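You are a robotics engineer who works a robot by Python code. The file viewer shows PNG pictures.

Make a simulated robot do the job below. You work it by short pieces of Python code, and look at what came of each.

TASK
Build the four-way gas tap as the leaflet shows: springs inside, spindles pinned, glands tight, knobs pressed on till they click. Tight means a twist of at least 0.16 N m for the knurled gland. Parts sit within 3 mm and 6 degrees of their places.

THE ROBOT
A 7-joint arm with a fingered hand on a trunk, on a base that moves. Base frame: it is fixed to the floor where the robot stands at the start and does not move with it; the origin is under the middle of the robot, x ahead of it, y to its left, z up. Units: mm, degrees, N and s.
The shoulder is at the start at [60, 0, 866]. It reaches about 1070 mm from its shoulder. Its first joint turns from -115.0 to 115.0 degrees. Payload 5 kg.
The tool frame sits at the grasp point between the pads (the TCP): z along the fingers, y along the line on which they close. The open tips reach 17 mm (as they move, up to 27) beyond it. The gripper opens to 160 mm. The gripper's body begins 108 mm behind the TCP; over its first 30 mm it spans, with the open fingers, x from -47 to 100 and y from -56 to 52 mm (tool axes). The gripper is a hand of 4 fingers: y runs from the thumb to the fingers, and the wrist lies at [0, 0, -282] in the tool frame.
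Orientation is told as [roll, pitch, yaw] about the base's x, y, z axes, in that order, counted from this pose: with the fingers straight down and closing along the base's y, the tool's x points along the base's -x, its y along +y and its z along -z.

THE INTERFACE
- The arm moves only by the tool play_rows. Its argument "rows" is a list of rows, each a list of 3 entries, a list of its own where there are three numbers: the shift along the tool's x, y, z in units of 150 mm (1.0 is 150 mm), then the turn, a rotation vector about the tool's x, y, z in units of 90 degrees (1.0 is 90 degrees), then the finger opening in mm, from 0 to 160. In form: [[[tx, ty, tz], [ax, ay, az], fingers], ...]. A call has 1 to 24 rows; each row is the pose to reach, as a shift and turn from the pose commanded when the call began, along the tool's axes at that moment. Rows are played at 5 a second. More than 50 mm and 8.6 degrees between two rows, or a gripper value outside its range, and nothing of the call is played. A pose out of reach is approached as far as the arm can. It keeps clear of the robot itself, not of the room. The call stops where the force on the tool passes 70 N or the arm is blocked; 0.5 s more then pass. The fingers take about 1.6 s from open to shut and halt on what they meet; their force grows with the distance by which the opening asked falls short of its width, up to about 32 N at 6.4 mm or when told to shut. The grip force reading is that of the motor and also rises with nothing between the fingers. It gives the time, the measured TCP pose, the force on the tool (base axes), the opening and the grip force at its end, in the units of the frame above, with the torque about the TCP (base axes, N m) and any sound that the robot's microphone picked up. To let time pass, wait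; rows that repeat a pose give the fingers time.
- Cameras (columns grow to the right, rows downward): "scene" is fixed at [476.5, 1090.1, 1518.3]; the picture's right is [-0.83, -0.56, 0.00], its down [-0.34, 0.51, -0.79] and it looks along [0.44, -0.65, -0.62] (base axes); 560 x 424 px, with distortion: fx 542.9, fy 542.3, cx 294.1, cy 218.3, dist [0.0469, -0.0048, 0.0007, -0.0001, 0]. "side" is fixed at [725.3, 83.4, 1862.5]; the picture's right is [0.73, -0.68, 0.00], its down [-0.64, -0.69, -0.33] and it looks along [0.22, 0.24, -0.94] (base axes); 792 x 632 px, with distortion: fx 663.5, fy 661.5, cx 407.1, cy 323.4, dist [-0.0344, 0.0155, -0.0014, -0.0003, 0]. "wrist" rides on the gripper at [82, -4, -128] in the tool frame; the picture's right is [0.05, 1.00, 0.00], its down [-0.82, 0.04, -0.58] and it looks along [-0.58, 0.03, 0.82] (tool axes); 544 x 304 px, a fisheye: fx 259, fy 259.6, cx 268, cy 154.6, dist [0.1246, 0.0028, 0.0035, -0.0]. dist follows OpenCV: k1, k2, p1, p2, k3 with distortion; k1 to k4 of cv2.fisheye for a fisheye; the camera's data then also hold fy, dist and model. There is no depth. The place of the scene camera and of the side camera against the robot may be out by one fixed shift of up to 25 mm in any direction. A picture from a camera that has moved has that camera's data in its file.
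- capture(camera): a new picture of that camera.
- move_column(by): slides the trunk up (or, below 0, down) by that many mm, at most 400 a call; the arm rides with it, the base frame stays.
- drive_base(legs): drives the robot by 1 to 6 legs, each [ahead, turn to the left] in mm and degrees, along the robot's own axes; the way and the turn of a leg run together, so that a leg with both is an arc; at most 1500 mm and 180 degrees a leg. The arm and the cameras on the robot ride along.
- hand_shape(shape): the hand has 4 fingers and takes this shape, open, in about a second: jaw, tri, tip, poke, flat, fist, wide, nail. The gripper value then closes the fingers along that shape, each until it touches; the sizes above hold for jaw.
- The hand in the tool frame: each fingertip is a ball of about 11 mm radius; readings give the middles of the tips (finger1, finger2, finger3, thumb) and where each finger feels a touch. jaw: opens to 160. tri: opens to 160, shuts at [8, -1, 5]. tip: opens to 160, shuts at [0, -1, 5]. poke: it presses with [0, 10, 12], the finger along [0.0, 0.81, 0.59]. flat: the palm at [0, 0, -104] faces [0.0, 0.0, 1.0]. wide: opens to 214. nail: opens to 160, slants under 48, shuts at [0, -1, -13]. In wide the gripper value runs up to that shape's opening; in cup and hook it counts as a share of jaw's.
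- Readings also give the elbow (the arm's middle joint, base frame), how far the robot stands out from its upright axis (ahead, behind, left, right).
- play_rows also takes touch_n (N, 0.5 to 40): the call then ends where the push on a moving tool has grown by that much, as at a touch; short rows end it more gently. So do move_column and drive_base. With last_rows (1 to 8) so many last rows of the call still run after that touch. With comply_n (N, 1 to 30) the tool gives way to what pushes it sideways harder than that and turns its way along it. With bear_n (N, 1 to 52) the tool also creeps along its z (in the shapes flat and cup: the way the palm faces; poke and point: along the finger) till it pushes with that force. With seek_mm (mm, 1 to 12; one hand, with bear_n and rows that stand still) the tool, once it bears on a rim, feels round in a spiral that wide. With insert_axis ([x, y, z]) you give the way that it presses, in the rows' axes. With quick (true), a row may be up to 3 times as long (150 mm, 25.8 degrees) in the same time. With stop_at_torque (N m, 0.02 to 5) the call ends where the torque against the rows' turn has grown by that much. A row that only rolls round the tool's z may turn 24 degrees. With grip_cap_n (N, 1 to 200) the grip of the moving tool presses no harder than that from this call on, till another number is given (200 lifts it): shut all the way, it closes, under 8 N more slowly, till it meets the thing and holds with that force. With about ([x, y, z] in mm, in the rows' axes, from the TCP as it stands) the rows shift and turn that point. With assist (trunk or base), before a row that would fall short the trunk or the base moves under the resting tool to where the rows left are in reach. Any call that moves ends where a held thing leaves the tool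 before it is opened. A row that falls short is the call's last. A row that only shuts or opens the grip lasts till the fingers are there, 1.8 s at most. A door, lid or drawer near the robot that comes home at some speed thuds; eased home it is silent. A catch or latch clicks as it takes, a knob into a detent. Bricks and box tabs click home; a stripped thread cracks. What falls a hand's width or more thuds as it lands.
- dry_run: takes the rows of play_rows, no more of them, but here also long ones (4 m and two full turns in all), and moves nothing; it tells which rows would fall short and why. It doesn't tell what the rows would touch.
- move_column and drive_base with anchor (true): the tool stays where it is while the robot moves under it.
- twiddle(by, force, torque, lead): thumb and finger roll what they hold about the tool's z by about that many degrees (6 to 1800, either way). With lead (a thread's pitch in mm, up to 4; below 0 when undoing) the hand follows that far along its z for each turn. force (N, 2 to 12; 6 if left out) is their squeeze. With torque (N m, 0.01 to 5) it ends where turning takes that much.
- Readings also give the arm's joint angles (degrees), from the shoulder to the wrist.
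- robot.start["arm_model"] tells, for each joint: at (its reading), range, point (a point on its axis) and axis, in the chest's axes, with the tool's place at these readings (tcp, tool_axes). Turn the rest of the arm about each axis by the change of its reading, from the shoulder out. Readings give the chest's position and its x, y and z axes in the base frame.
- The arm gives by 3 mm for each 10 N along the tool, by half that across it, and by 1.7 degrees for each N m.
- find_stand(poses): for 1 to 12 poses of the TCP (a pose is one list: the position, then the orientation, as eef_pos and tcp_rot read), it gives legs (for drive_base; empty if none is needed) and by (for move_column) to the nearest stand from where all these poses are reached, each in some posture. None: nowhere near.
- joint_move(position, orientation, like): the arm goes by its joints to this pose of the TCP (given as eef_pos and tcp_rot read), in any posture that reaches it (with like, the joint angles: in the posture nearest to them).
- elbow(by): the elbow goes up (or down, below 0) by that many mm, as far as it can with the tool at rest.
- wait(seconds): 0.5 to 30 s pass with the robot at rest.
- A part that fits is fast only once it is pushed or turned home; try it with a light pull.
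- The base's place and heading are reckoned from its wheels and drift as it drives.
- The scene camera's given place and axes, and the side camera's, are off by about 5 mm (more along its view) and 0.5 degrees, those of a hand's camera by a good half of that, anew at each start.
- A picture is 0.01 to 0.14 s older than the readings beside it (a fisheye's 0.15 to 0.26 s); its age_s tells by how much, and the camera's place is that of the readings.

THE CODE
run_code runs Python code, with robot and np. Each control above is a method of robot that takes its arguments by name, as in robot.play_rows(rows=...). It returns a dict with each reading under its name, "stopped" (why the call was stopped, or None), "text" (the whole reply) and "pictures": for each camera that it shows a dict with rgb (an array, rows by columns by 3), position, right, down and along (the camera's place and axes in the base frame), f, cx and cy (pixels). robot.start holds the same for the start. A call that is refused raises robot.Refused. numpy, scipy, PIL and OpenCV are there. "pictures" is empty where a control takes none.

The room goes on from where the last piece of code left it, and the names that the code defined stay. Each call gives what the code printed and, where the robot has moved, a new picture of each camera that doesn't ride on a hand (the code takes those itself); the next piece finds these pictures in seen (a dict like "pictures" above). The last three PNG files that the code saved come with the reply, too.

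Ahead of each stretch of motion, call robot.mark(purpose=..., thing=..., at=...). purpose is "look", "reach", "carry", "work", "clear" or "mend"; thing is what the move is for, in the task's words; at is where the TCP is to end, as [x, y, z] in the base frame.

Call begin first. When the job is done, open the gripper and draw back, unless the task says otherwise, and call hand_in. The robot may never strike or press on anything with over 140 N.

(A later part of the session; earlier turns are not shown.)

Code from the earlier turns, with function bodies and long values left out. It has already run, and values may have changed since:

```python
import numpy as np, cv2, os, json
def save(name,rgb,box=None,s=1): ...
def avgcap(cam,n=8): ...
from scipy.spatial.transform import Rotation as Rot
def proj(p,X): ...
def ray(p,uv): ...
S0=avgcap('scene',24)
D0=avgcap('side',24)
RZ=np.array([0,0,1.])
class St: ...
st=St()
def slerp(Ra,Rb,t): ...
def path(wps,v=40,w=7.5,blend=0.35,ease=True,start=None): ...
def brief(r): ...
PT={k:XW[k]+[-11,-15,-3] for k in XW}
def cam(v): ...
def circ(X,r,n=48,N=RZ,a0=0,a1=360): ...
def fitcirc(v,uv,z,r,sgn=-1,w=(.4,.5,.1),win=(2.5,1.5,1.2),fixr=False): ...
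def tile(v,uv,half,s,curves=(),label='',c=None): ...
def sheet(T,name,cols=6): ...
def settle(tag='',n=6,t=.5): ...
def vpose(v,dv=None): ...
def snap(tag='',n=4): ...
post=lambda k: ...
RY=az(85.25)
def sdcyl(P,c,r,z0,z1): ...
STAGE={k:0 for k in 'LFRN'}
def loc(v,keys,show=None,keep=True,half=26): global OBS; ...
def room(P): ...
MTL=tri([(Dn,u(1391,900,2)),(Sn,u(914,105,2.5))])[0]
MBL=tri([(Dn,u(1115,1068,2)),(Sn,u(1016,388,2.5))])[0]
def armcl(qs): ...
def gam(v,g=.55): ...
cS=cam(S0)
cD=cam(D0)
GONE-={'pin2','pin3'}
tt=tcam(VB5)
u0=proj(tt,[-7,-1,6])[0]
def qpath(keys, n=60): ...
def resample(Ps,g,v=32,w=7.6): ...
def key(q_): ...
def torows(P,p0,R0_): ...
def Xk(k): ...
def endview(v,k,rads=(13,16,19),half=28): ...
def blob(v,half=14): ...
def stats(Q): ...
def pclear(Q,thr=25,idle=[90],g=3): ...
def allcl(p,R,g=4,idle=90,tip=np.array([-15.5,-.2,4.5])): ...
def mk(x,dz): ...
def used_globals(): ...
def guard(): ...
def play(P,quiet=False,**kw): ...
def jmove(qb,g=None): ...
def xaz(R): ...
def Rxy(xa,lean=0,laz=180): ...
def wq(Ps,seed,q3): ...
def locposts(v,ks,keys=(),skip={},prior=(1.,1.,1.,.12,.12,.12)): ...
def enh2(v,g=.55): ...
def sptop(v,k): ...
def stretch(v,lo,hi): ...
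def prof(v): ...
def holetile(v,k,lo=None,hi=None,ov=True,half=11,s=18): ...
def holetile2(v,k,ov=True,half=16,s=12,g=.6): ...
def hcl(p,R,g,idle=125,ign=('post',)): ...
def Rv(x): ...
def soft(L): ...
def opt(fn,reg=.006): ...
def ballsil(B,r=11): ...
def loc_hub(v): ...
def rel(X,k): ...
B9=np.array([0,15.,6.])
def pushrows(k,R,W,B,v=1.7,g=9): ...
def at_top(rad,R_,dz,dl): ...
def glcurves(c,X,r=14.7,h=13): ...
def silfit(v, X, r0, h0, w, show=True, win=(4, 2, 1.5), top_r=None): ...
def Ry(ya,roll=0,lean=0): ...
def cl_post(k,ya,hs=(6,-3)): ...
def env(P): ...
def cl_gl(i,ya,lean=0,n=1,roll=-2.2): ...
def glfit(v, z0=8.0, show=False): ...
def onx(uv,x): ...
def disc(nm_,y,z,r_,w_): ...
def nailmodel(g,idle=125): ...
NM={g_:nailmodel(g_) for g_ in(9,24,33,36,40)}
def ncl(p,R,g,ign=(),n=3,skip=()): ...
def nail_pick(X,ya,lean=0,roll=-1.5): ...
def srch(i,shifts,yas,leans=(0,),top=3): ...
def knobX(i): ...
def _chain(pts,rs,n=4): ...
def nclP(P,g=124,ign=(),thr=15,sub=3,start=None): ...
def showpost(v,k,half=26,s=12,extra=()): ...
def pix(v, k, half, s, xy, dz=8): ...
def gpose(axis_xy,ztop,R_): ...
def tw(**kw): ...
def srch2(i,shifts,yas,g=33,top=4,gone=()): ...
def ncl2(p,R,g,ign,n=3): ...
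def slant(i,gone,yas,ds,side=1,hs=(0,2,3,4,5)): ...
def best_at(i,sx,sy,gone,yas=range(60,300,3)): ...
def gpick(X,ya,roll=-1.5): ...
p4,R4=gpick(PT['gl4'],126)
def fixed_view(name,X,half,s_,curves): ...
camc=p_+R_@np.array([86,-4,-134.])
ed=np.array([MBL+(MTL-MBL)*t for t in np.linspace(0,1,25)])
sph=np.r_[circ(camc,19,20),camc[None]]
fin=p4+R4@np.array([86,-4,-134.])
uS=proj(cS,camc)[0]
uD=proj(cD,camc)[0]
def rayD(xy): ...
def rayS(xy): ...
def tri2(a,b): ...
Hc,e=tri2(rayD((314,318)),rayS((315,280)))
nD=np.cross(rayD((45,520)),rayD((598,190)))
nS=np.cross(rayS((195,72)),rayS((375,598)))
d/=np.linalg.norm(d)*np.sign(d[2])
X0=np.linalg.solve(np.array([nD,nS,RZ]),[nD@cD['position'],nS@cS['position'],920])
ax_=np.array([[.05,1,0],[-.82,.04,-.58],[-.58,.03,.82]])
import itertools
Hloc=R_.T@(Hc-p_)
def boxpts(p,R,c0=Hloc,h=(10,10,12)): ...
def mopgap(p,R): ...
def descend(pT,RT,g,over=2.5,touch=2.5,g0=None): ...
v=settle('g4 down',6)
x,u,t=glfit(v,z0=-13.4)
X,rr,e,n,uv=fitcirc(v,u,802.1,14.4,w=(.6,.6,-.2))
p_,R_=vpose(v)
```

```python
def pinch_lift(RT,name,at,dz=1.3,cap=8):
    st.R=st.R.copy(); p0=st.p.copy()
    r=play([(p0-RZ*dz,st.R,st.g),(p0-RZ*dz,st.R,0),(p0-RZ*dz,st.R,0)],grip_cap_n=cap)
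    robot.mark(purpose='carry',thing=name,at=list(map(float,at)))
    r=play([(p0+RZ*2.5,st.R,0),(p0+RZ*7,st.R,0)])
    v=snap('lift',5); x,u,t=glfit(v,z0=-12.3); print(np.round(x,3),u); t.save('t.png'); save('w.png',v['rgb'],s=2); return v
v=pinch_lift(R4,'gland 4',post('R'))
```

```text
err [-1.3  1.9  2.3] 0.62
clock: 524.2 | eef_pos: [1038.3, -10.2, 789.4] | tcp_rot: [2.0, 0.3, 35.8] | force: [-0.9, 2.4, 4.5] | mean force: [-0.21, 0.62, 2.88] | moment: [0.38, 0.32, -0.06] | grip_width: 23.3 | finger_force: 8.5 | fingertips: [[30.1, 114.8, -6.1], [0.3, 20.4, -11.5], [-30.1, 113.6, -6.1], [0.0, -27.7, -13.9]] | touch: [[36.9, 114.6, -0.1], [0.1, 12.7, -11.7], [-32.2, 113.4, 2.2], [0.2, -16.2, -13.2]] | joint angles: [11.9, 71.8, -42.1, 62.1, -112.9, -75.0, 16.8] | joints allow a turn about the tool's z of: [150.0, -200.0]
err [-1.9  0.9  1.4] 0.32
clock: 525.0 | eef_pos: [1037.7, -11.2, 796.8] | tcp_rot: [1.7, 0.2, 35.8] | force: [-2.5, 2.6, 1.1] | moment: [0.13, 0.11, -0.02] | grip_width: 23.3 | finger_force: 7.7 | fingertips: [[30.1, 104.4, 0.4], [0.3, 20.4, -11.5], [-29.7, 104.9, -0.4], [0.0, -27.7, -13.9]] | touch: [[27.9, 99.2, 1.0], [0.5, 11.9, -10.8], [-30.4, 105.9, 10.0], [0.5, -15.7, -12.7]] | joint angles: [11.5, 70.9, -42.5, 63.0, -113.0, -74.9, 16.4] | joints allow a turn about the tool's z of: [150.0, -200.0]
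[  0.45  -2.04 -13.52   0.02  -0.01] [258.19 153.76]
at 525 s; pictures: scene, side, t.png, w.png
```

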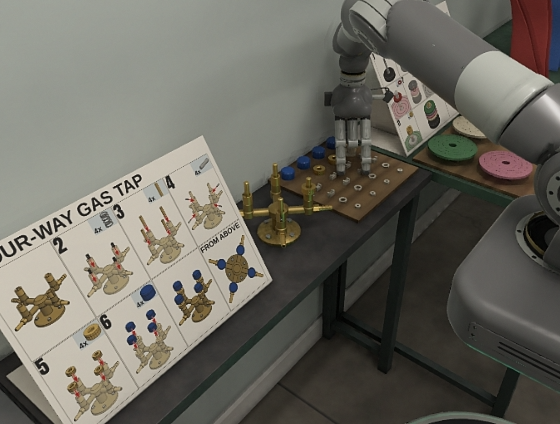

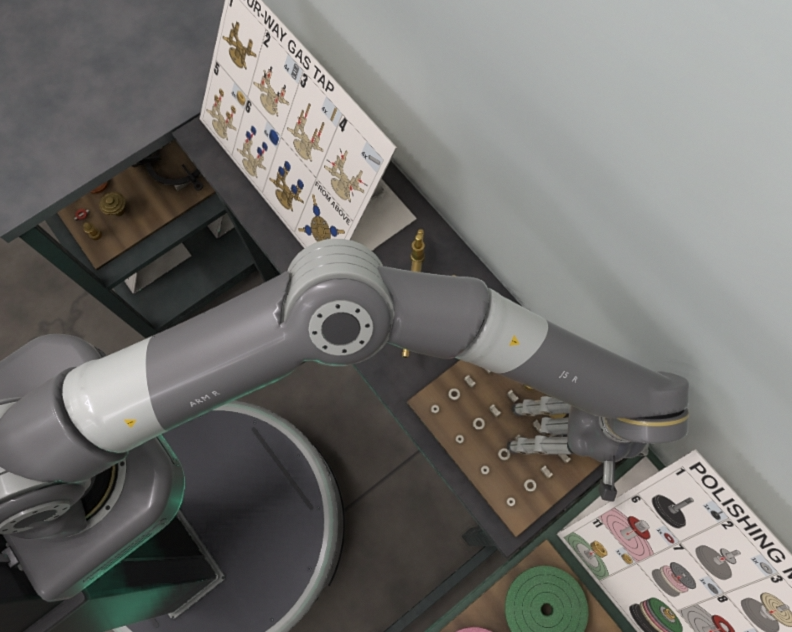

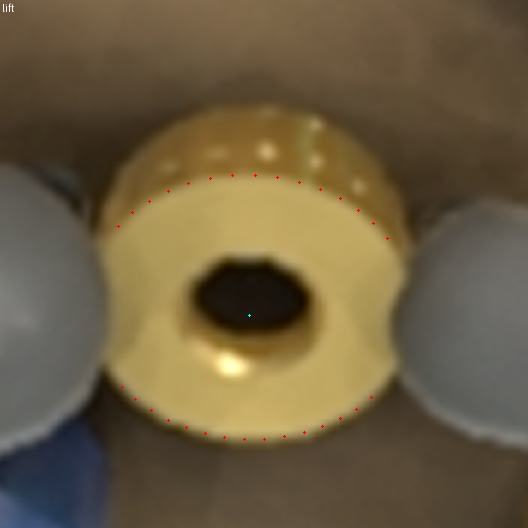

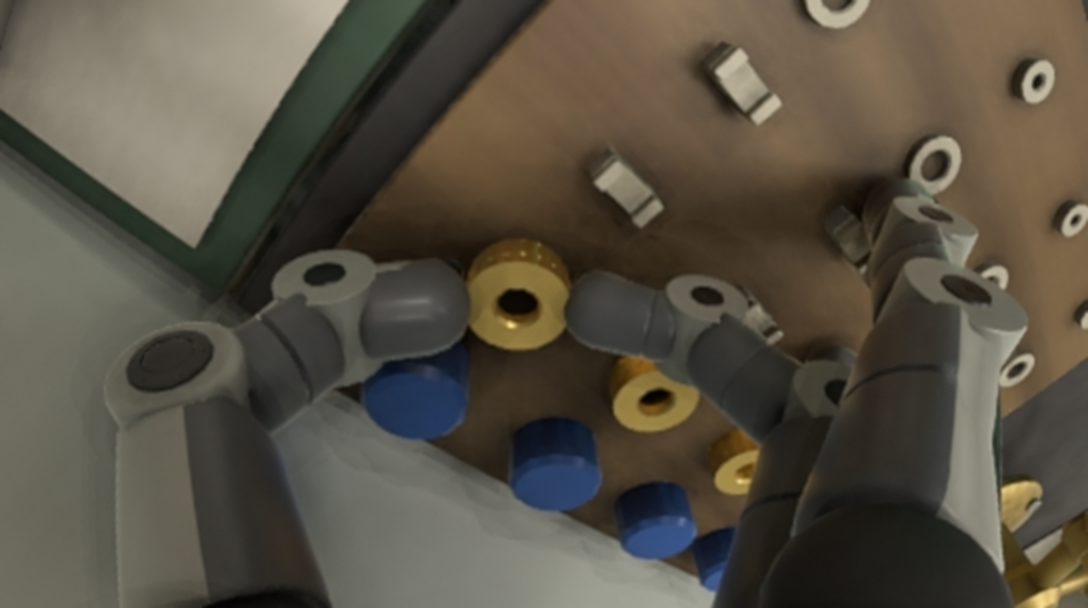

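```python
GONE.add('gland4')
GT=np.array([0.3,-2.0,-13.2])
for ya in (126,128,130,132,134):
    R_=Ry(ya,-.7); print(ya,ncl(gpose(post('R'),894,R_),R_,133,ign=('postR',),n=3))
RG=Ry(130,-.7); pH=gpose(post('R'),914.5+42+12.5,RG)
P=path([(st.p+[-3,12,70],None,0),(np.array([1030,130,952]),RG,0),(pH,RG,0)],v=32,w=5)
nclP(P,g=124); QQ=wq(P,st.r['joint angles'],st.r['joint angles'][2]); print(np.round(QQ[[0,-1]]),armcl(QQ),len(P))
```

```text
126 [(2.9, 'idle-postL'), (13.2, 'idle-postF'), (23.2, 'idle-hub')]
128 [(6.8, 'idle-postL'), (16.1, 'idle-postF'), (21.0, 'idle-postN')]
130 [(10.8, 'idle-postL'), (17.9, 'idle-postN'), (18.9, 'idle-postF')]
132 [(7.7, 'idle-postL'), (14.9, 'idle-postN'), (21.8, 'idle-postF')]
134 [(3.8, 'idle-postL'), (11.9, 'idle-postN'), (23.6, 'idle-hub')]
ncl: [('idle-cradle3', (-8.9, 0)), ('idle-board', (-2.4, 0)), ('idle-cradle2', (1.5, 0)), ('idle-table', (3.3, 0)), ('idle-cup3', (4.9, 0)), ('jointT-knob4', (8.0, 0)), ('cam-mop', (8.3, 0))]
[[  11.   69.  -42.   64. -114.  -75.   17.]
 [ -24.   40.  -42.   95. -130.  -68.   36.]] {'wall': 54.2} 14
at 525 s; pictures: none, as the robot has not moved
```

```python
P=path([(st.p+[-3,4,60],None,0),(np.array([1030,120,952]),RG,0),(pH,RG,0)],v=32,w=5)
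r=play(P)
def hoverlook(k,tag):
    v=settle(tag,6); x,u,t=glfit(v,z0=GT[2]); print('gland',np.round(x,3),u); save('w.png',v['rgb'],s=2)
    p_,R_=vpose(v); print('true-cmd',p_-st.p,np.degrees(Rot.from_matrix(R_@st.R.T).as_rotvec()),'axis-post',p_+R_@GT-post(k))
    sheet([showpost(v,k,34,9),tile(v,proj(cam(v),post(k)+[0,0,8])[0],34,9)],'t.png',2); return v
v=hoverlook('R','gR hover')
```

```text
err [-1.68 -1.7   3.47] 0.14
clock: 528.4 | eef_pos: [1042.5, 297.4, 959.3] | tcp_rot: [0.8, 0.0, 40.1] | force: [0.1, 0.1, -0.1] | moment: [-0.01, 0.03, -0.03] | grip_width: 23.2 | finger_force: 8.3 | fingertips: [[29.0, 94.9, 4.4], [0.3, 20.4, -11.5], [-30.4, 100.2, 3.1], [0.0, -27.7, -13.9]] | touch: [-, [0.1, 12.0, -12.0], -, [-0.3, -16.2, -13.3]] | joint angles: [-29.8, 43.1, -51.6, 95.3, -121.9, -72.1, 31.8] | joints allow a turn about the tool's z of: [140.0, -220.0]
gland [ -0.18  -2.01 -12.51   0.01   0.02] [258.26 153.64]
true-cmd [-1.28 -1.49  3.27] [ 0.13 -0.1   0.05] axis-post [-1.31 -1.52 88.35]
at 529 s; pictures: scene, side, w.png, t.png
```

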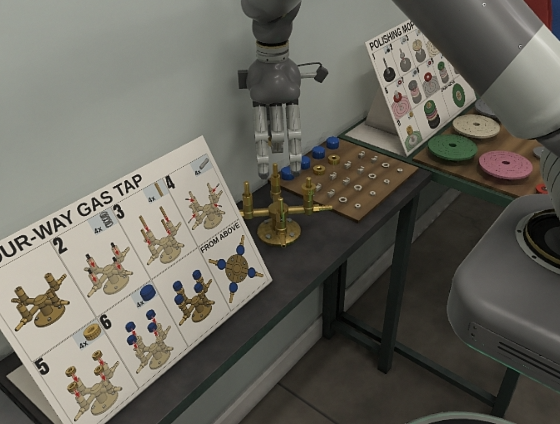

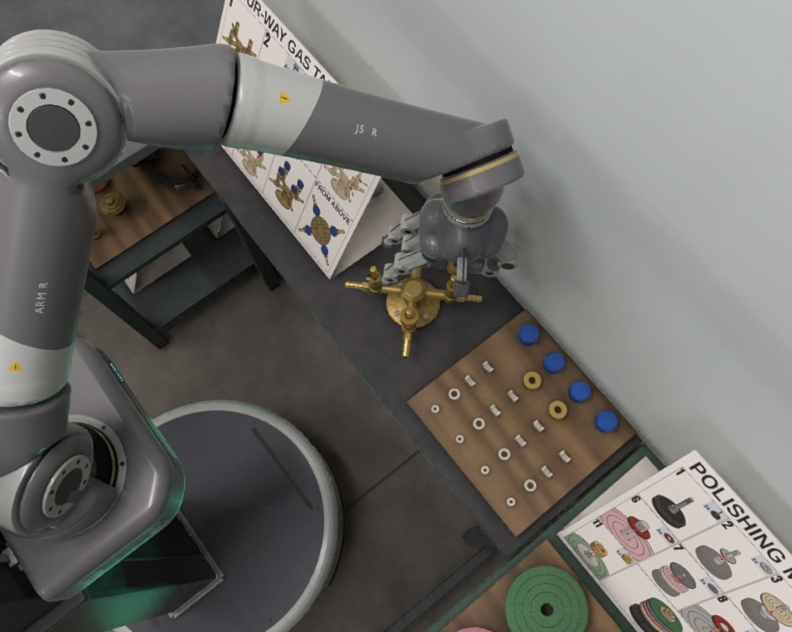

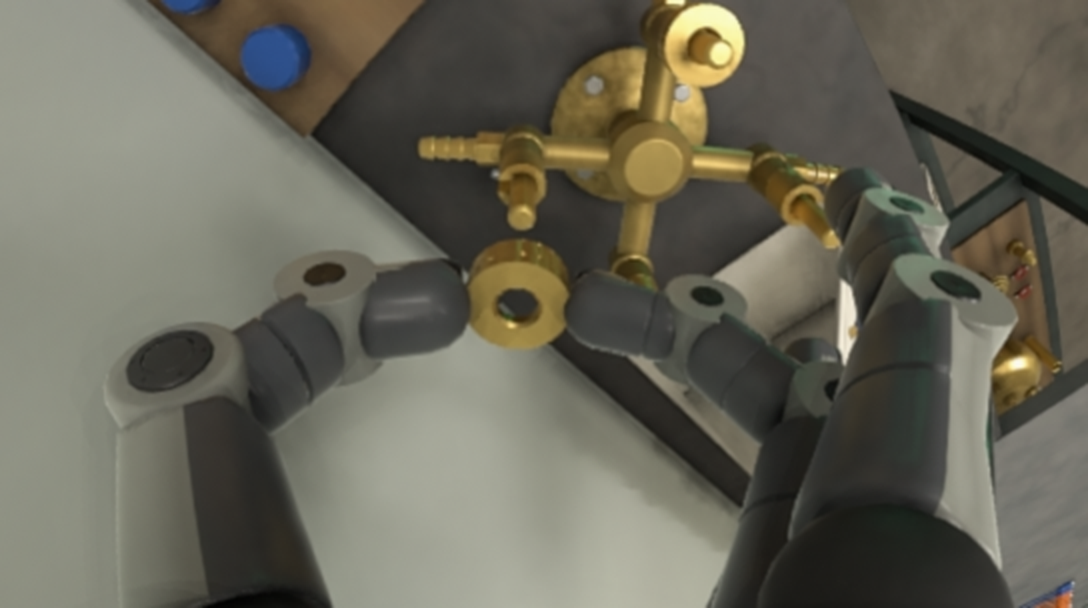

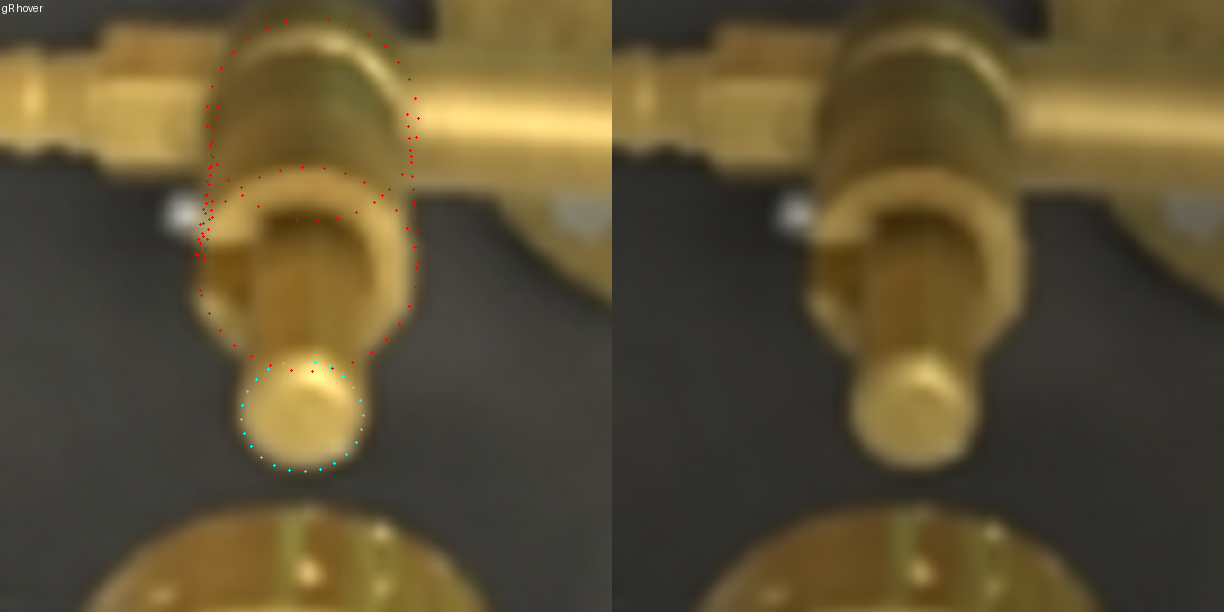

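```python
st.p=st.p+[-1.0,-0.3,2.7]
GT=np.array([0.2,-2.0,-13.0])
def inlook(k,tag,t=.5):
    v=settle(tag,6,t=t) if t else snap(tag,6); p_,R_=vpose(v); print('true-cmd',np.round(p_-st.p,2),np.round(np.degrees(Rot.from_matrix(R_@st.R.T).as_rotvec()),2),'axis-post',np.round(p_+R_@GT-post(k),2))
    sheet([tile(gam(v,.8),u0,44,6,[np.r_[GT+circ(np.zeros(3),14.42,36)]],tag,c=tt),showpost(v,k,34,8)],'t.png',2); return v
r=play(path([(gpose(post('R'),914.5+8,RG),RG,0)],v=14))
v=inlook('R','gR in')
```

```text
err [ 0.6   0.56 -1.23] 0.22
clock: 530.4 | eef_pos: [1044.7, 299.6, 908.3] | tcp_rot: [0.8, -0.2, 40.0] | force: [0.5, 0.3, -0.8] | moment: [-0.01, 0.01, 0.04] | grip_width: 23.2 | finger_force: 7.8 | fingertips: [[29.0, 94.9, 4.4], [0.3, 20.4, -11.5], [-30.4, 100.2, 3.1], [0.0, -27.7, -13.9]] | touch: [-, [0.6, 11.7, -11.9], -, [0.2, -16.0, -12.3]] | joint angles: [-28.3, 47.2, -49.1, 96.7, -119.6, -67.0, 27.6] | joints allow a turn about the tool's z of: [150.0, -220.0]
true-cmd [-0.38 -0.   -0.08] [ 0.18 -0.05  0.07] axis-post [-0.39 -0.04 38.5 ]
at 531 s; pictures: scene, side, t.png
```

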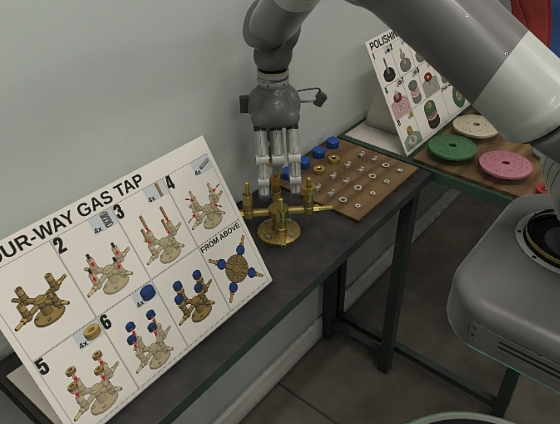

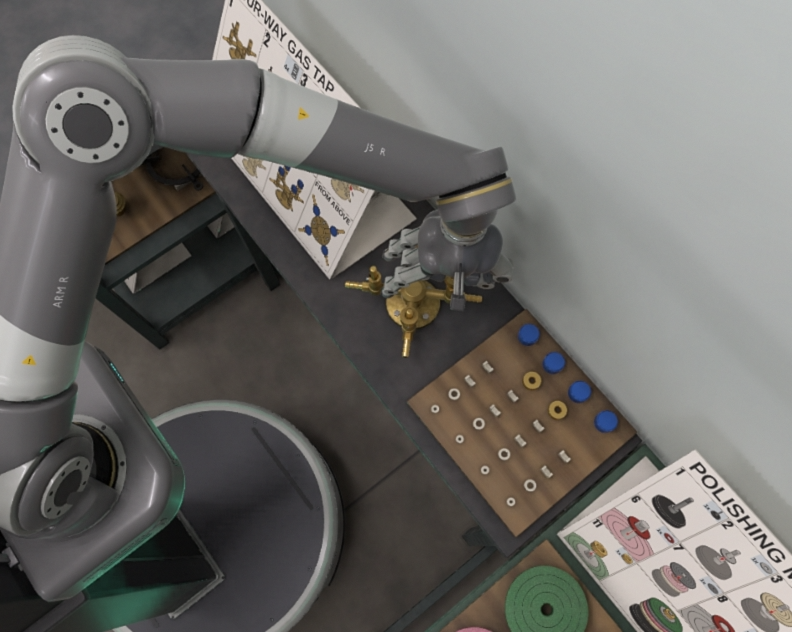

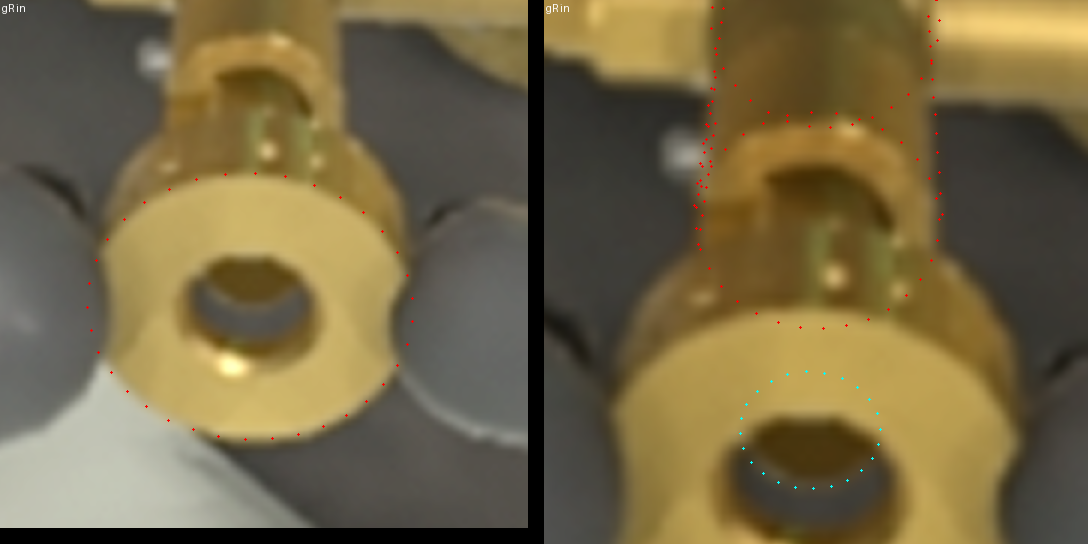

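```python
def setdown(k,dxy=(0,0),ztop=891.5):
    p0=st.p.copy(); pe=np.r_[p0[:2]+dxy,ztop-(st.R@GT)[2]]; h=p0[2]-pe[2]; P=[]; z=0
    while z<h-1e-6:
        z=min(h,z+(2.5 if z<7.4 else 4.5 if h-z>12 else 2)); P.append((np.r_[p0[:2]+np.array(dxy)*min(1,z/5),p0[2]-z],st.R,0))
    return play(P,touch_n=2.0)
r=setdown('R',(0,-.3))
v=inlook('R','gR on',t=0)
```

```text
[resync] [-0.3  -1.04  1.97]
clock: 533.8 | eef_pos: [1043.8, 297.7, 880.5] | tcp_rot: [0.7, -0.2, 40.0] | force: [1.9, 1.2, 0.2] | moment: [-0.01, 0.03, 0.0] | grip_width: 23.1 | finger_force: 8.3 | fingertips: [[29.0, 94.9, 4.4], [0.3, 20.4, -11.5], [-30.4, 100.2, 3.1], [-0.3, -26.2, -14.2]] | touch: [-, [0.1, 13.5, -11.8], -, [0.3, -15.9, -12.4]] | joint angles: [-27.4, 49.6, -47.6, 96.9, -118.3, -64.2, 25.2] | joints allow a turn about the tool's z of: [150.0, -220.0] | stopped in row 11: the force on the tool changed by as much as was asked; the commanded pose now lies on the row's line, as far along as the tool got
true-cmd [0.25 0.8  0.6 ] [-0.04  0.11  0.01] axis-post [-0.06 -0.56 10.15]
at 534 s; pictures: scene, side, t.png
```

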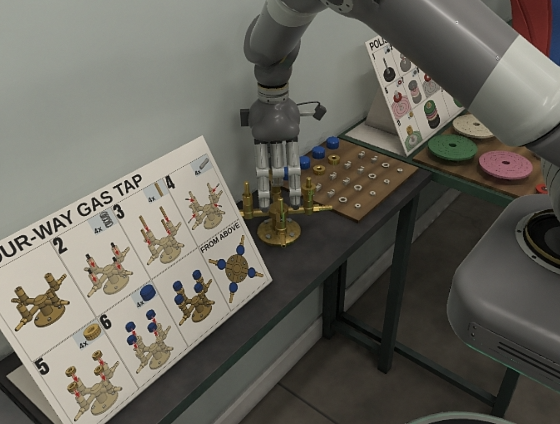

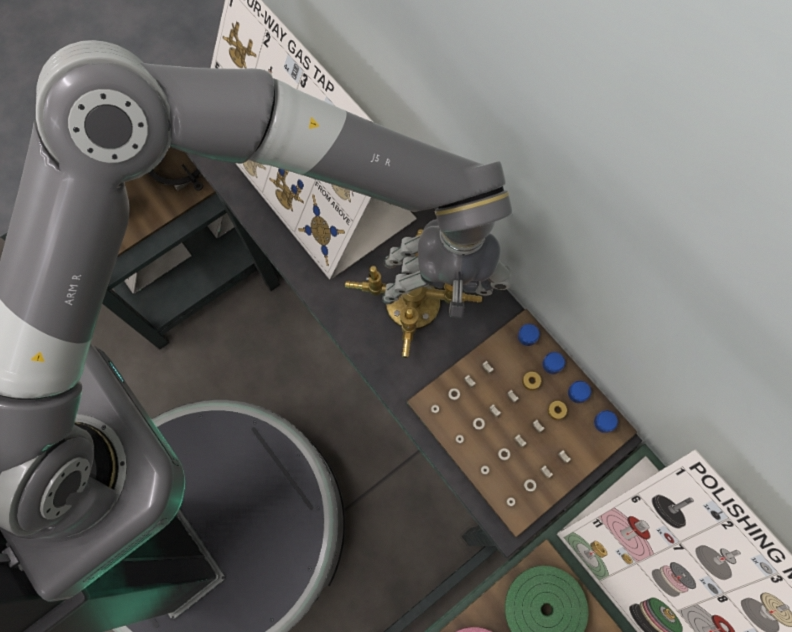

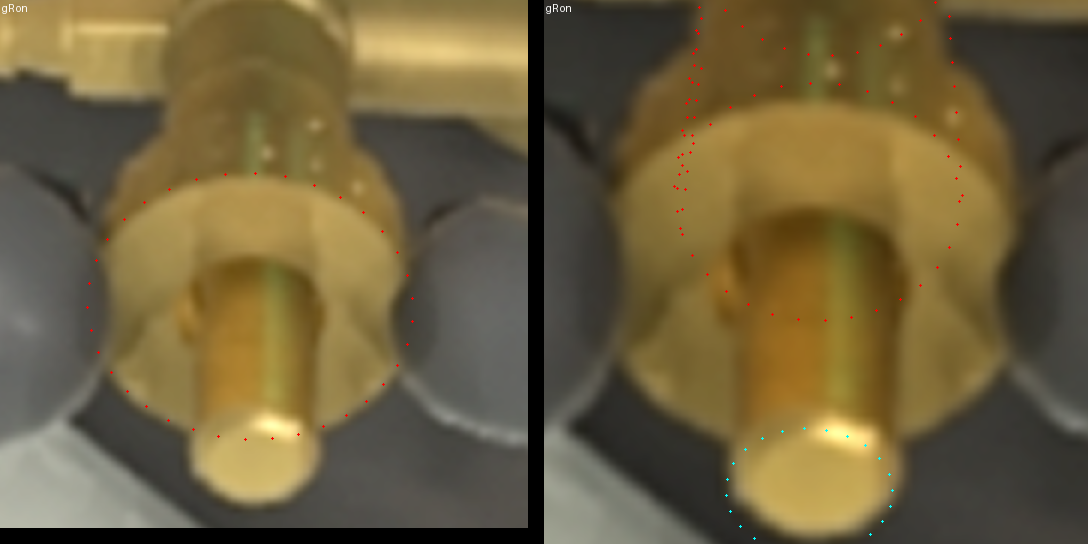

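```python
def score(X,ya,ign):
    p_,R_=gpick(X,ya); a=ncl2(p_,R_,33,ign,3)
    b=[x for x in ncl(p_,R_,133,ign=ign,n=12) if 'knob' in x[1] or 'gland' in x[1] or 'wall' in x[1] or 'post' in x[1] or 'noz' in x[1] or 'hub' in x[1]][:2]
    return min(a[0][0],b[0][0]),ya,a[:2],b[:1]
g2,g3=PT['gl2'].copy(),PT['gl3'].copy()
for who,d in (('gl2',25),('gl2',32),('gl3',-25),('gl3',-32),('gl3',-40)):
    PT['gl2'],PT['gl3']=g2.copy(),g3.copy(); PT[who]=PT[who]+RY*d
    a=max(score(PT['gl2'],ya,('gland2',)) for ya in range(60,141,2)); GONE.add('gland2')
    b=max(score(PT['gl3'],ya,('gland3',)) for ya in range(60,141,2)); GONE.discard('gland2')
    print(who,d,'\n  2:',a,'\n  3:',b)
PT['gl2'],PT['gl3']=g2,g3
print(B9); nm,C,r_=NM[9]; print(C[nm=='tipF'][0],C[nm=='tipT'][0])
```

```text
gl2 25 
  2: (8.1, 82, [(8.1, 'thumb-gland3'), (14.0, 'idle-nozR')], [(8.1, 'thumb-gland3')]) 
  3: (2.8, 100, [(2.8, 'idle-cradle1'), (2.8, 'jointT-knob4')], [(2.8, 'jointT-knob4')])
gl2 32 
  2: (10.6, 80, [(10.6, 'idle-nozR'), (13.2, 'idle-postR')], [(10.6, 'idle-nozR')]) 
  3: (2.8, 100, [(2.8, 'idle-cradle1'), (2.8, 'jointT-knob4')], [(2.8, 'jointT-knob4')])
gl3 -25 
  2: (8.0, 90, [(8.0, 'jointT-gland3'), (13.1, 'jointT-knob3')], [(8.0, 'jointT-gland3')]) 
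  3: (9.1, 98, [(9.1, 'jointT-knob4'), (10.9, 'idle-cradle2')], [(9.1, 'jointT-knob4')])
gl3 -32 
  2: (10.9, 92, [(10.9, 'jointT-knob3'), (14.0, 'thumb-gland3')], [(10.9, 'jointT-knob3')]) 
  3: (7.0, 98, [(7.0, 'idle-cradle2'), (10.6, 'jointT-knob4')], [(8.8, 'idle-knob2')])
gl3 -40 
  2: (10.9, 92, [(10.9, 'jointT-knob3'), (15.9, 'box-wall')], [(10.9, 'jointT-knob3')]) 
  3: (3.1, 100, [(3.1, 'idle-cradle2'), (11.2, 'jointF-cradle3')], [(11.9, 'jointT-knob4')])
[ 0. 15.  6.]
[  0.   15.3 -12.3] [  0.  -17.8 -13.8]
at 534 s; pictures: none, as the robot has not moved
```

```python
FB=np.array([0,28.2,-11.8])
for ya in (88,91,94,97,100):
    R_=Ry(ya,-1.5); out=[]
    for z in (807.5,808.5):
        o=[]
        for s_ in (0,8,16,24,30):
            ball=np.r_[(PT['gl3']+RY*(26.5-s_))[:2],z]; p_=ball-R_@FB
            o.append(ncl2(p_,R_,33,('gland3',),1)[0])
        print(ya,z,round(p_[2],1),o)
```

```text
88 807.5 795.0 [(-3.2, 'idle-knob1'), (-2.2, 'idle-knob1'), (1.0, 'idle-knob1'), (5.8, 'idle-knob1'), (10.2, 'idle-knob1')]
88 808.5 796.0 [(-2.5, 'idle-knob1'), (-1.6, 'idle-knob1'), (1.4, 'idle-knob1'), (6.2, 'idle-knob1'), (10.5, 'idle-knob1')]
91 807.5 795.0 [(1.3, 'idle-knob1'), (1.9, 'idle-knob1'), (4.5, 'idle-knob1'), (8.7, 'idle-knob1'), (11.4, 'idle-cradle2')]
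91 808.5 796.0 [(1.8, 'idle-knob1'), (2.3, 'idle-knob1'), (4.8, 'idle-knob1'), (9.0, 'idle-knob1'), (12.0, 'idle-cradle2')]
94 807.5 795.0 [(2.1, 'idle-cradle1'), (3.0, 'idle-cradle1'), (6.8, 'jointT-knob4'), (8.0, 'jointT-knob4'), (9.5, 'jointT-knob4')]
94 808.5 796.0 [(3.1, 'idle-cradle1'), (3.9, 'idle-cradle1'), (6.8, 'jointT-knob4'), (8.0, 'jointT-knob4'), (9.7, 'jointT-knob4')]
97 807.5 795.0 [(0.1, 'jointT-knob4'), (1.0, 'jointT-knob4'), (2.6, 'jointT-knob4'), (4.3, 'jointT-knob4'), (5.9, 'jointT-knob4')]
97 808.5 796.0 [(0.2, 'jointT-knob4'), (1.0, 'jointT-knob4'), (2.6, 'jointT-knob4'), (4.3, 'jointT-knob4'), (5.9, 'jointT-knob4')]
100 807.5 795.0 [(-3.9, 'jointT-knob4'), (-3.7, 'jointT-knob4'), (-1.6, 'jointT-knob4'), (0.4, 'jointT-knob4'), (2.1, 'jointT-knob4')]
100 808.5 796.0 [(-3.4, 'jointT-knob4'), (-3.6, 'jointT-knob4'), (-1.6, 'jointT-knob4'), (0.4, 'jointT-knob4'), (2.1, 'jointT-knob4')]
at 534 s; pictures: none, as the robot has not moved
```

```python
for ya in (93,94,95):
  for roll in (-1.5,-3.5):
    R_=Ry(ya,roll)
    for z in (805.5,807):
        ball=np.r_[(PT['gl3']+RY*27.5)[:2],z]; p_=ball-R_@FB
        print(ya,roll,z,round(p_[2],1),ncl2(p_,R_,33,('gland3',),5))
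```

```text
93 -1.5 805.5 793.0 [(-0.0, 'tipF-gland2'), (0.1, 'idle-cradle1'), (4.1, 'idle-knob1'), (6.0, 'jointT-knob4'), (11.9, 'box-wall')]
93 -1.5 807 794.5 [(1.3, 'tipF-gland2'), (1.6, 'idle-cradle1'), (4.5, 'idle-knob1'), (6.0, 'jointT-knob4'), (11.9, 'box-wall')]
93 -3.5 805.5 792.0 [(0.5, 'tipF-gland2'), (3.4, 'idle-cradle1'), (5.1, 'idle-knob1'), (5.9, 'jointT-knob4'), (11.3, 'box-wall')]
93 -3.5 807 793.5 [(1.8, 'tipF-gland2'), (4.9, 'idle-cradle1'), (5.8, 'idle-knob1'), (6.0, 'jointT-knob4'), (11.3, 'box-wall')]
94 -1.5 805.5 793.0 [(-0.0, 'tipF-gland2'), (0.1, 'idle-cradle1'), (4.4, 'jointT-knob4'), (5.8, 'idle-knob1'), (11.4, 'box-wall')]
94 -1.5 807 794.5 [(1.3, 'tipF-gland2'), (1.6, 'idle-cradle1'), (4.5, 'jointT-knob4'), (6.2, 'idle-knob1'), (11.4, 'box-wall')]
94 -3.5 805.5 792.0 [(0.5, 'tipF-gland2'), (3.4, 'idle-cradle1'), (4.3, 'jointT-knob4'), (6.7, 'idle-knob1'), (10.6, 'box-wall')]
94 -3.5 807 793.5 [(1.9, 'tipF-gland2'), (4.4, 'jointT-knob4'), (4.9, 'idle-cradle1'), (7.3, 'idle-knob1'), (10.6, 'box-wall')]
95 -1.5 805.5 793.0 [(0.0, 'tipF-gland2'), (0.1, 'idle-cradle1'), (2.8, 'jointT-knob4'), (7.6, 'idle-knob1'), (10.9, 'box-wall')]
95 -1.5 807 794.5 [(1.3, 'tipF-gland2'), (1.6, 'idle-cradle1'), (2.9, 'jointT-knob4'), (7.9, 'idle-knob1'), (10.9, 'box-wall')]
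95 -3.5 805.5 792.0 [(0.6, 'tipF-gland2'), (2.7, 'jointT-knob4'), (3.4, 'idle-cradle1'), (8.4, 'idle-knob1'), (10.0, 'box-wall')]
95 -3.5 807 793.5 [(1.9, 'tipF-gland2'), (2.8, 'jointT-knob4'), (4.9, 'idle-cradle1'), (8.9, 'idle-knob1'), (10.0, 'box-wall')]
at 534 s; pictures: none, as the robot has not moved
```

```python
STAGE['R']=2
_env4=env
GLZ={'N':10.5,'R':10.5}
def env(P):
    E=_env4(P)
    for k,h in GLZ.items(): E['post'+k]=np.minimum(E['post'+k],sdcyl(P,post(k),14.6,884+h-12.5,884+h))
    return E
for k,yas in(('F',list(range(40,72,4))+list(range(212,230,2))),('L',range(112,146,4))):
    for ya in yas:
        R_=Ry(ya,-.7); print(k,ya,ncl(gpose(post(k),894,R_),R_,133,ign=('post'+k,),n=4))
```

```text
F 40 [(-19.8, 'idle-wall'), (14.0, 'body-leaflet'), (31.2, 'idle-gusset'), (33.2, 'tipT-hub')]
F 44 [(-14.8, 'idle-wall'), (13.3, 'body-leaflet'), (24.0, 'idle-gusset'), (30.1, 'jointT-postR')]
F 48 [(-9.3, 'idle-wall'), (12.6, 'idle-leaflet'), (18.4, 'idle-gusset'), (26.2, 'jointT-postR')]
F 52 [(-3.3, 'idle-wall'), (11.0, 'idle-leaflet'), (14.9, 'idle-gusset'), (22.2, 'jointT-postR')]
F 56 [(3.2, 'idle-wall'), (8.1, 'idle-leaflet'), (12.1, 'idle-gusset'), (18.4, 'jointT-postR')]
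F 60 [(5.2, 'idle-leaflet'), (9.9, 'idle-gusset'), (10.1, 'idle-wall'), (15.0, 'jointT-postR')]
F 64 [(1.9, 'idle-leaflet'), (8.3, 'idle-gusset'), (12.2, 'jointT-postR'), (17.4, 'idle-wall')]
F 68 [(-1.1, 'idle-leaflet'), (7.3, 'idle-gusset'), (10.1, 'jointT-postR'), (25.1, 'idle-wall')]
F 212 [(-10.0, 'idle-postN'), (7.8, 'idle-postL'), (22.1, 'idle-hub'), (22.1, 'idle-nozN')]
F 214 [(-7.1, 'idle-postN'), (10.5, 'idle-postL'), (22.7, 'idle-hub'), (23.6, 'idle-nozN')]
F 216 [(-3.8, 'idle-postN'), (13.3, 'idle-postL'), (22.9, 'idle-postR'), (23.4, 'idle-hub')]
F 218 [(0.2, 'idle-postN'), (16.2, 'idle-postL'), (19.9, 'idle-postR'), (22.8, 'cam-wall')]
F 220 [(4.4, 'idle-postN'), (16.9, 'idle-postR'), (19.0, 'idle-postL'), (20.7, 'cam-wall')]
F 222 [(1.1, 'idle-postN'), (14.0, 'idle-postR'), (18.7, 'cam-wall'), (21.9, 'idle-postL')]
F 224 [(-3.0, 'idle-postN'), (11.1, 'idle-postR'), (16.8, 'cam-wall'), (23.6, 'idle-hub')]
F 226 [(-6.6, 'idle-postN'), (8.2, 'idle-postR'), (15.0, 'cam-wall'), (22.9, 'idle-hub')]
F 228 [(-9.3, 'idle-postN'), (5.3, 'idle-postR'), (13.2, 'cam-wall'), (22.3, 'idle-hub')]
L 112 [(13.3, 'idle-leaflet'), (16.8, 'jointT-postN'), (33.8, 'tipT-hub'), (36.4, 'tipT-nozL')]
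L 116 [(19.4, 'idle-leaflet'), (20.4, 'jointT-postN'), (33.6, 'tipT-hub'), (36.2, 'tipT-nozL')]
L 120 [(24.3, 'jointT-postN'), (25.3, 'idle-leaflet'), (33.3, 'tipT-hub'), (36.0, 'tipT-nozL')]
L 124 [(28.3, 'jointT-postN'), (31.1, 'idle-leaflet'), (33.2, 'tipT-hub'), (35.7, 'thumb-postR')]
L 128 [(32.4, 'jointT-postN'), (33.2, 'tipT-hub'), (35.0, 'thumb-postR'), (35.8, 'tipT-nozL')]
L 132 [(33.2, 'tipT-hub'), (35.0, 'thumb-postR'), (35.8, 'tipT-nozL'), (36.3, 'jointT-postN')]
L 136 [(33.2, 'tipT-hub'), (33.9, 'jointT-postF'), (35.7, 'thumb-postR'), (35.9, 'tipT-nozL')]
L 140 [(30.2, 'jointT-postF'), (33.4, 'tipT-hub'), (36.0, 'tipT-nozL'), (37.1, 'thumb-postR')]
L 144 [(26.2, 'thumb-postF'), (33.6, 'tipT-hub'), (36.2, 'tipT-nozL'), (39.2, 'thumb-postR')]
at 534 s; pictures: none, as the robot has not moved
```

```python
robot.mark(purpose='clear',thing='gland 4',at=(st.p+[0,0,50]).tolist())
RH=Ry(94,-3.5); ballH=np.r_[(PT['gl3']+RY*26.8)[:2],807.7]; pk=ballH-RH@FB
p0_=st.p+[.2,.5,.3]; st.R=RG.copy()
P1=[(p0_,RG,36),(p0_+RZ*1,RG,36)]
P2=path([(p0_+RZ*58,RG,36),(np.array([1040,170,935]),Ry(112,-2),35),(pk+[0,0,75],RH,35),(pk+[0,0,25],RH,35)],v=40,w=6,start=P1[-1])
nclP(P1+P2,g=33,ign=('postR',))
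r=play(P1+P2[:2],grip_cap_n=200) if False else None
r=play(P1,quiet=True); robot.mark(purpose='reach',thing='gland 3',at=pk.tolist()); r=play(P2)
v=settle('g3 hover',6); save('w.png',v['rgb'],s=2)
p_,R_=loc(v,['gl3','sph3','sph2'],show='t.png',keep=False)
```

```text
ncl: [('box-wall', (10.6, 11)), ('idle-postL', (12.2, 0))]
err [-0.48  0.69 -2.4 ] 0.75
clock: 538.1 | eef_pos: [1048.6, 48.8, 816.8] | tcp_rot: [3.9, -0.2, 4.6] | force: [0.4, -0.1, -0.6] | moment: [0.03, -0.02, -0.03] | grip_width: 35.8 | finger_force: 0.0 | fingertips: [[29.6, 122.1, -12.0], [0.3, 28.8, -11.2], [-29.9, 124.7, -14.8], [-0.1, -29.5, -15.3]] | joint angles: [4.1, 67.4, -45.9, 70.4, -107.5, -76.7, 47.4] | joints allow a turn about the tool's z of: [120.0, -240.0]
loc g3 hover dv [ 0.24  0.5   0.32 -0.03 -0.03  0.23] true-cmd [ 0.5   1.4  -0.88] [ 0.33 -0.18  0.72] res [ 0.21  0.1  -0.04 -0.08 -0.08  0.01] [('gl3', np.float64(14.4), 48), ('sph3', np.float64(9.1), 0), ('sph2', np.float64(9.1), 0)]
at 539 s; pictures: scene, side, w.png, t.png
```

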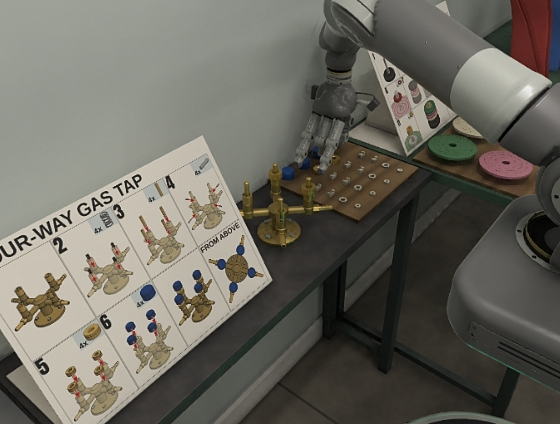

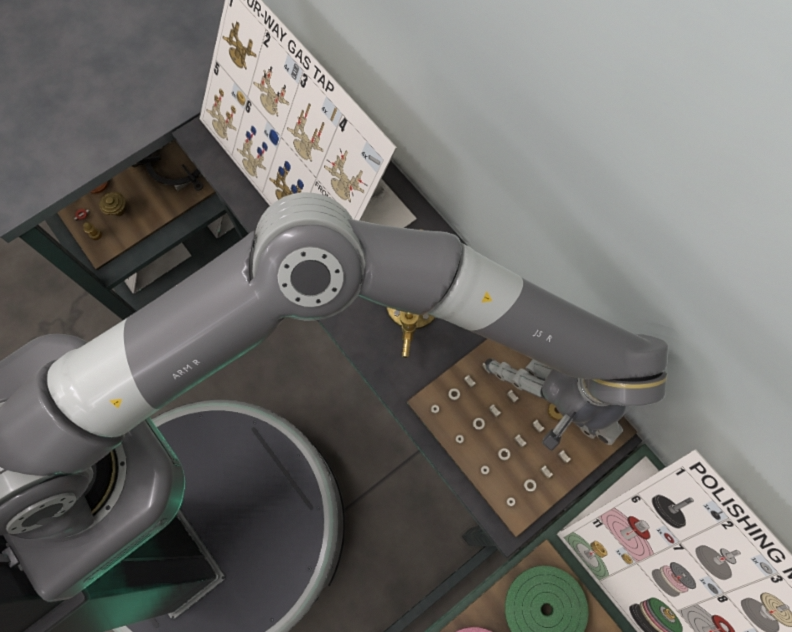

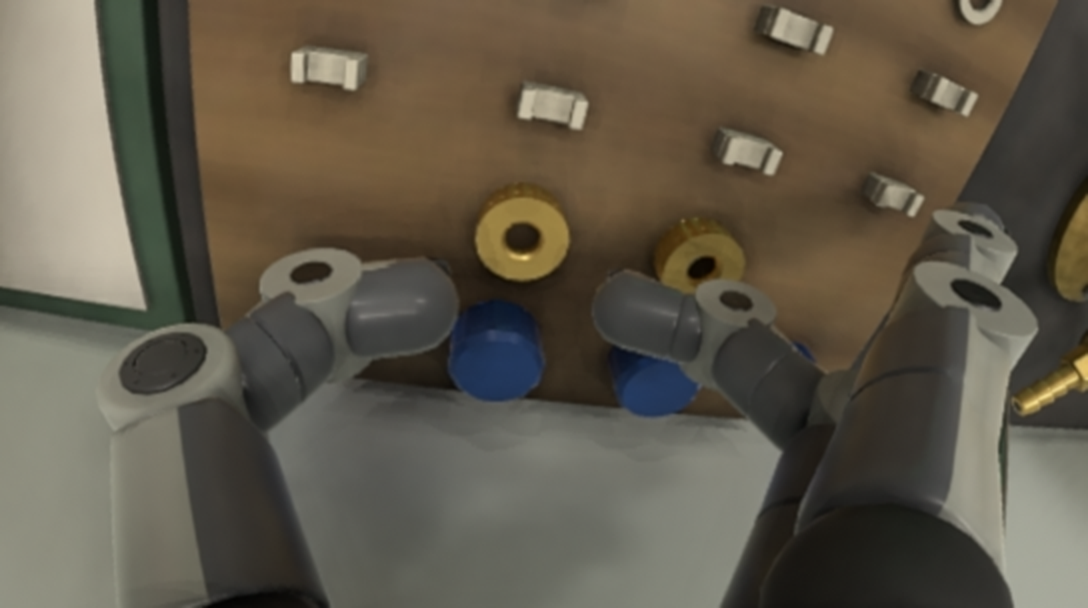

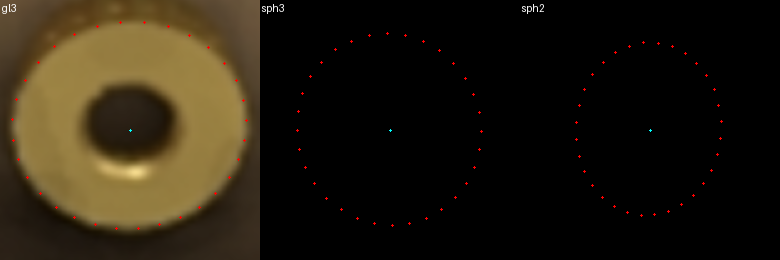

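```python
st.p=st.p+[.3,.9,-1.3]; st.R=Rot.from_rotvec(np.radians([.15,-.1,.4])).as_matrix()@st.R
pk2=pk+RZ*.5
robot.mark(purpose='work',thing='gland 3',at=(pk2-RY*27).tolist())
P=[(pk2+RZ*z,RH,35) for z in(19,14,9.5,5.5,2.5,.6)]+[(pk2-RY*s_,RH,35) for s_ in(1.5,5,9.5,14,18.5,23,27,30)]+[(pk2-RY*26.5,RH,35)]
r=play(P,touch_n=3.0)
v=settle('g3 slid',6); save('w.png',v['rgb'],s=2); p_,R_=vpose(v)
X,rr,e,n,uv=fitcirc(v,proj(cam(v),PT['gl3']-RY*26.5)[0],802.1,14.4,w=(.6,.6,-.2),win=(6,3,1.5)); print('gland',X,room(X)-room(PT['gl3']),'in tool',R_.T@(X-p_),rr,n,e); tile(v,uv,40,6,[circ(X,rr,32)]).save('t.png')
```

```text
err [-0.08  1.2   0.2 ] 0.32
clock: 542.0 | eef_pos: [1046.8, 22.9, 794.9] | tcp_rot: [3.8, -0.1, 4.0] | force: [0.7, 0.2, 0.1] | moment: [0.01, -0.01, 0.01] | grip_width: 35.3 | finger_force: 0.1 | fingertips: [[29.6, 122.1, -12.0], [0.3, 28.2, -11.9], [-29.9, 124.7, -14.8], [-0.1, -29.5, -15.3]] | joint angles: [7.7, 70.9, -45.3, 66.1, -106.7, -76.7, 47.1] | joints allow a turn about the tool's z of: [120.0, -240.0]
gland [1044.42   26.36  802.1 ] [[  1.33 -22.37   0.01]] in tool [ 2.5   4.62 -5.99] 14.44310144314618 48 0.09976877688305003
at 543 s; pictures: scene, side, w.png, t.png
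```

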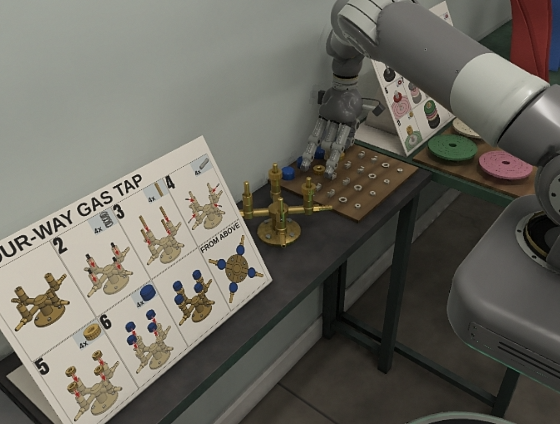

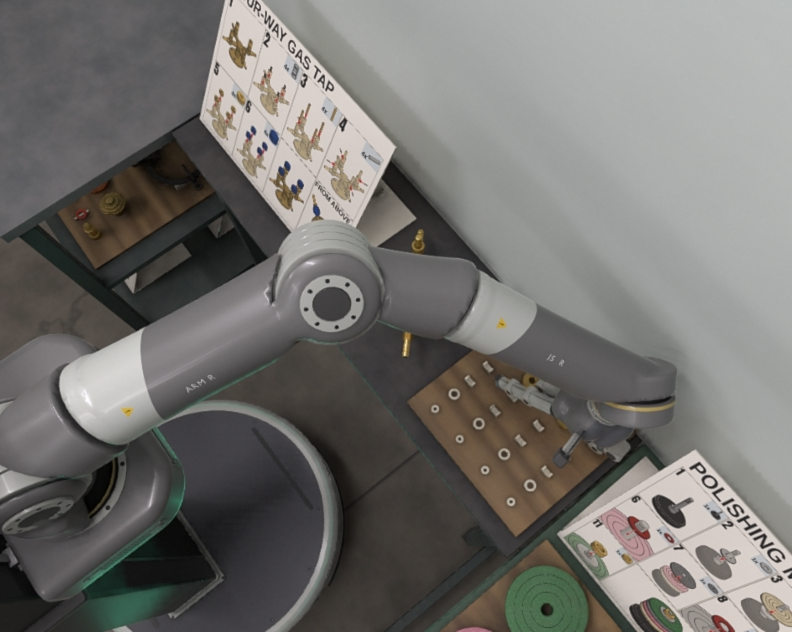

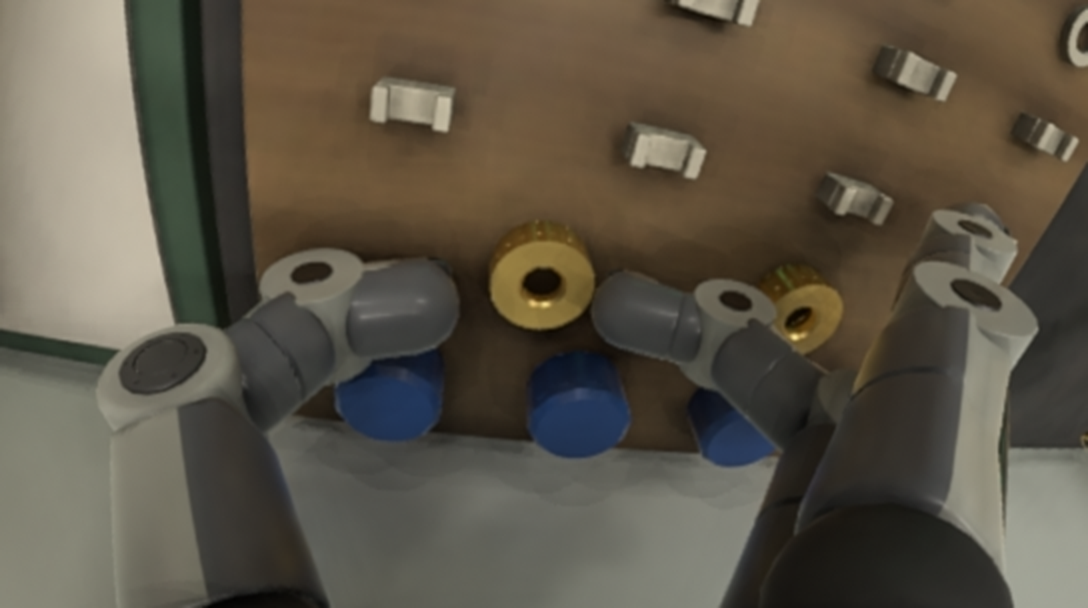

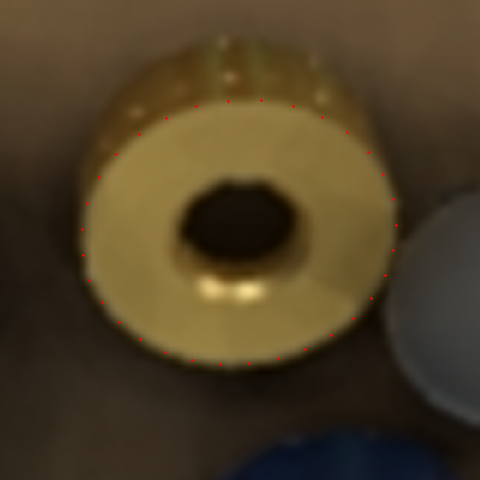

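```python
PT['gl3']=X.copy()
for ya in (93,95,97,99): print(score(PT['gl3'],ya,('gland3',)))
p3,R3=gpick(PT['gl3'],96)
print(ncl2(p3,R3,33,('gland3',),5), p3-st.p, p_-st.p)
```

```text
(-5.3, 93, [(6.2, 'idle-cradle1'), (7.4, 'jointF-gland2')], [(-5.3, 'idle-gland2')])
(-7.7, 95, [(7.2, 'jointF-gland2'), (8.1, 'idle-cradle1')], [(-7.7, 'idle-gland2')])
(-9.8, 97, [(7.3, 'jointF-gland2'), (8.0, 'jointT-knob4')], [(-9.8, 'idle-gland2')])
(-11.5, 99, [(6.4, 'jointT-knob4'), (7.6, 'jointF-gland2')], [(-11.5, 'idle-gland2')])
[(7.2, 'jointF-gland2'), (8.8, 'jointT-knob4'), (9.4, 'idle-cradle1'), (12.6, 'idle-cradle2'), (14.5, 'box-wall')] [-2.64  6.3  -5.96] [0.34 0.64 1.12]
at 543 s; pictures: none, as the robot has not moved
```

```python
for ya in (85,87,88,89,90,91): print(score(PT['gl3'],ya,('gland3',)))
```

```text
(-11.0, 85, [(-1.8, 'idle-knob1'), (3.8, 'idle-cradle1')], [(-11.0, 'idle-knob2')])
(-8.3, 87, [(0.4, 'idle-knob1'), (2.9, 'idle-cradle1')], [(-8.3, 'idle-knob2')])
(-6.8, 88, [(1.8, 'idle-knob1'), (3.0, 'idle-cradle1')], [(-6.8, 'idle-knob2')])
(-5.3, 89, [(3.3, 'idle-knob1'), (3.5, 'idle-cradle1')], [(-5.3, 'idle-knob2')])
(-3.8, 90, [(4.1, 'idle-cradle1'), (4.9, 'idle-knob1')], [(-3.8, 'idle-knob2')])
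(-2.8, 91, [(4.8, 'idle-cradle1'), (6.6, 'idle-knob1')], [(-2.8, 'idle-gland2')])
at 543 s; pictures: none, as the robot has not moved
```

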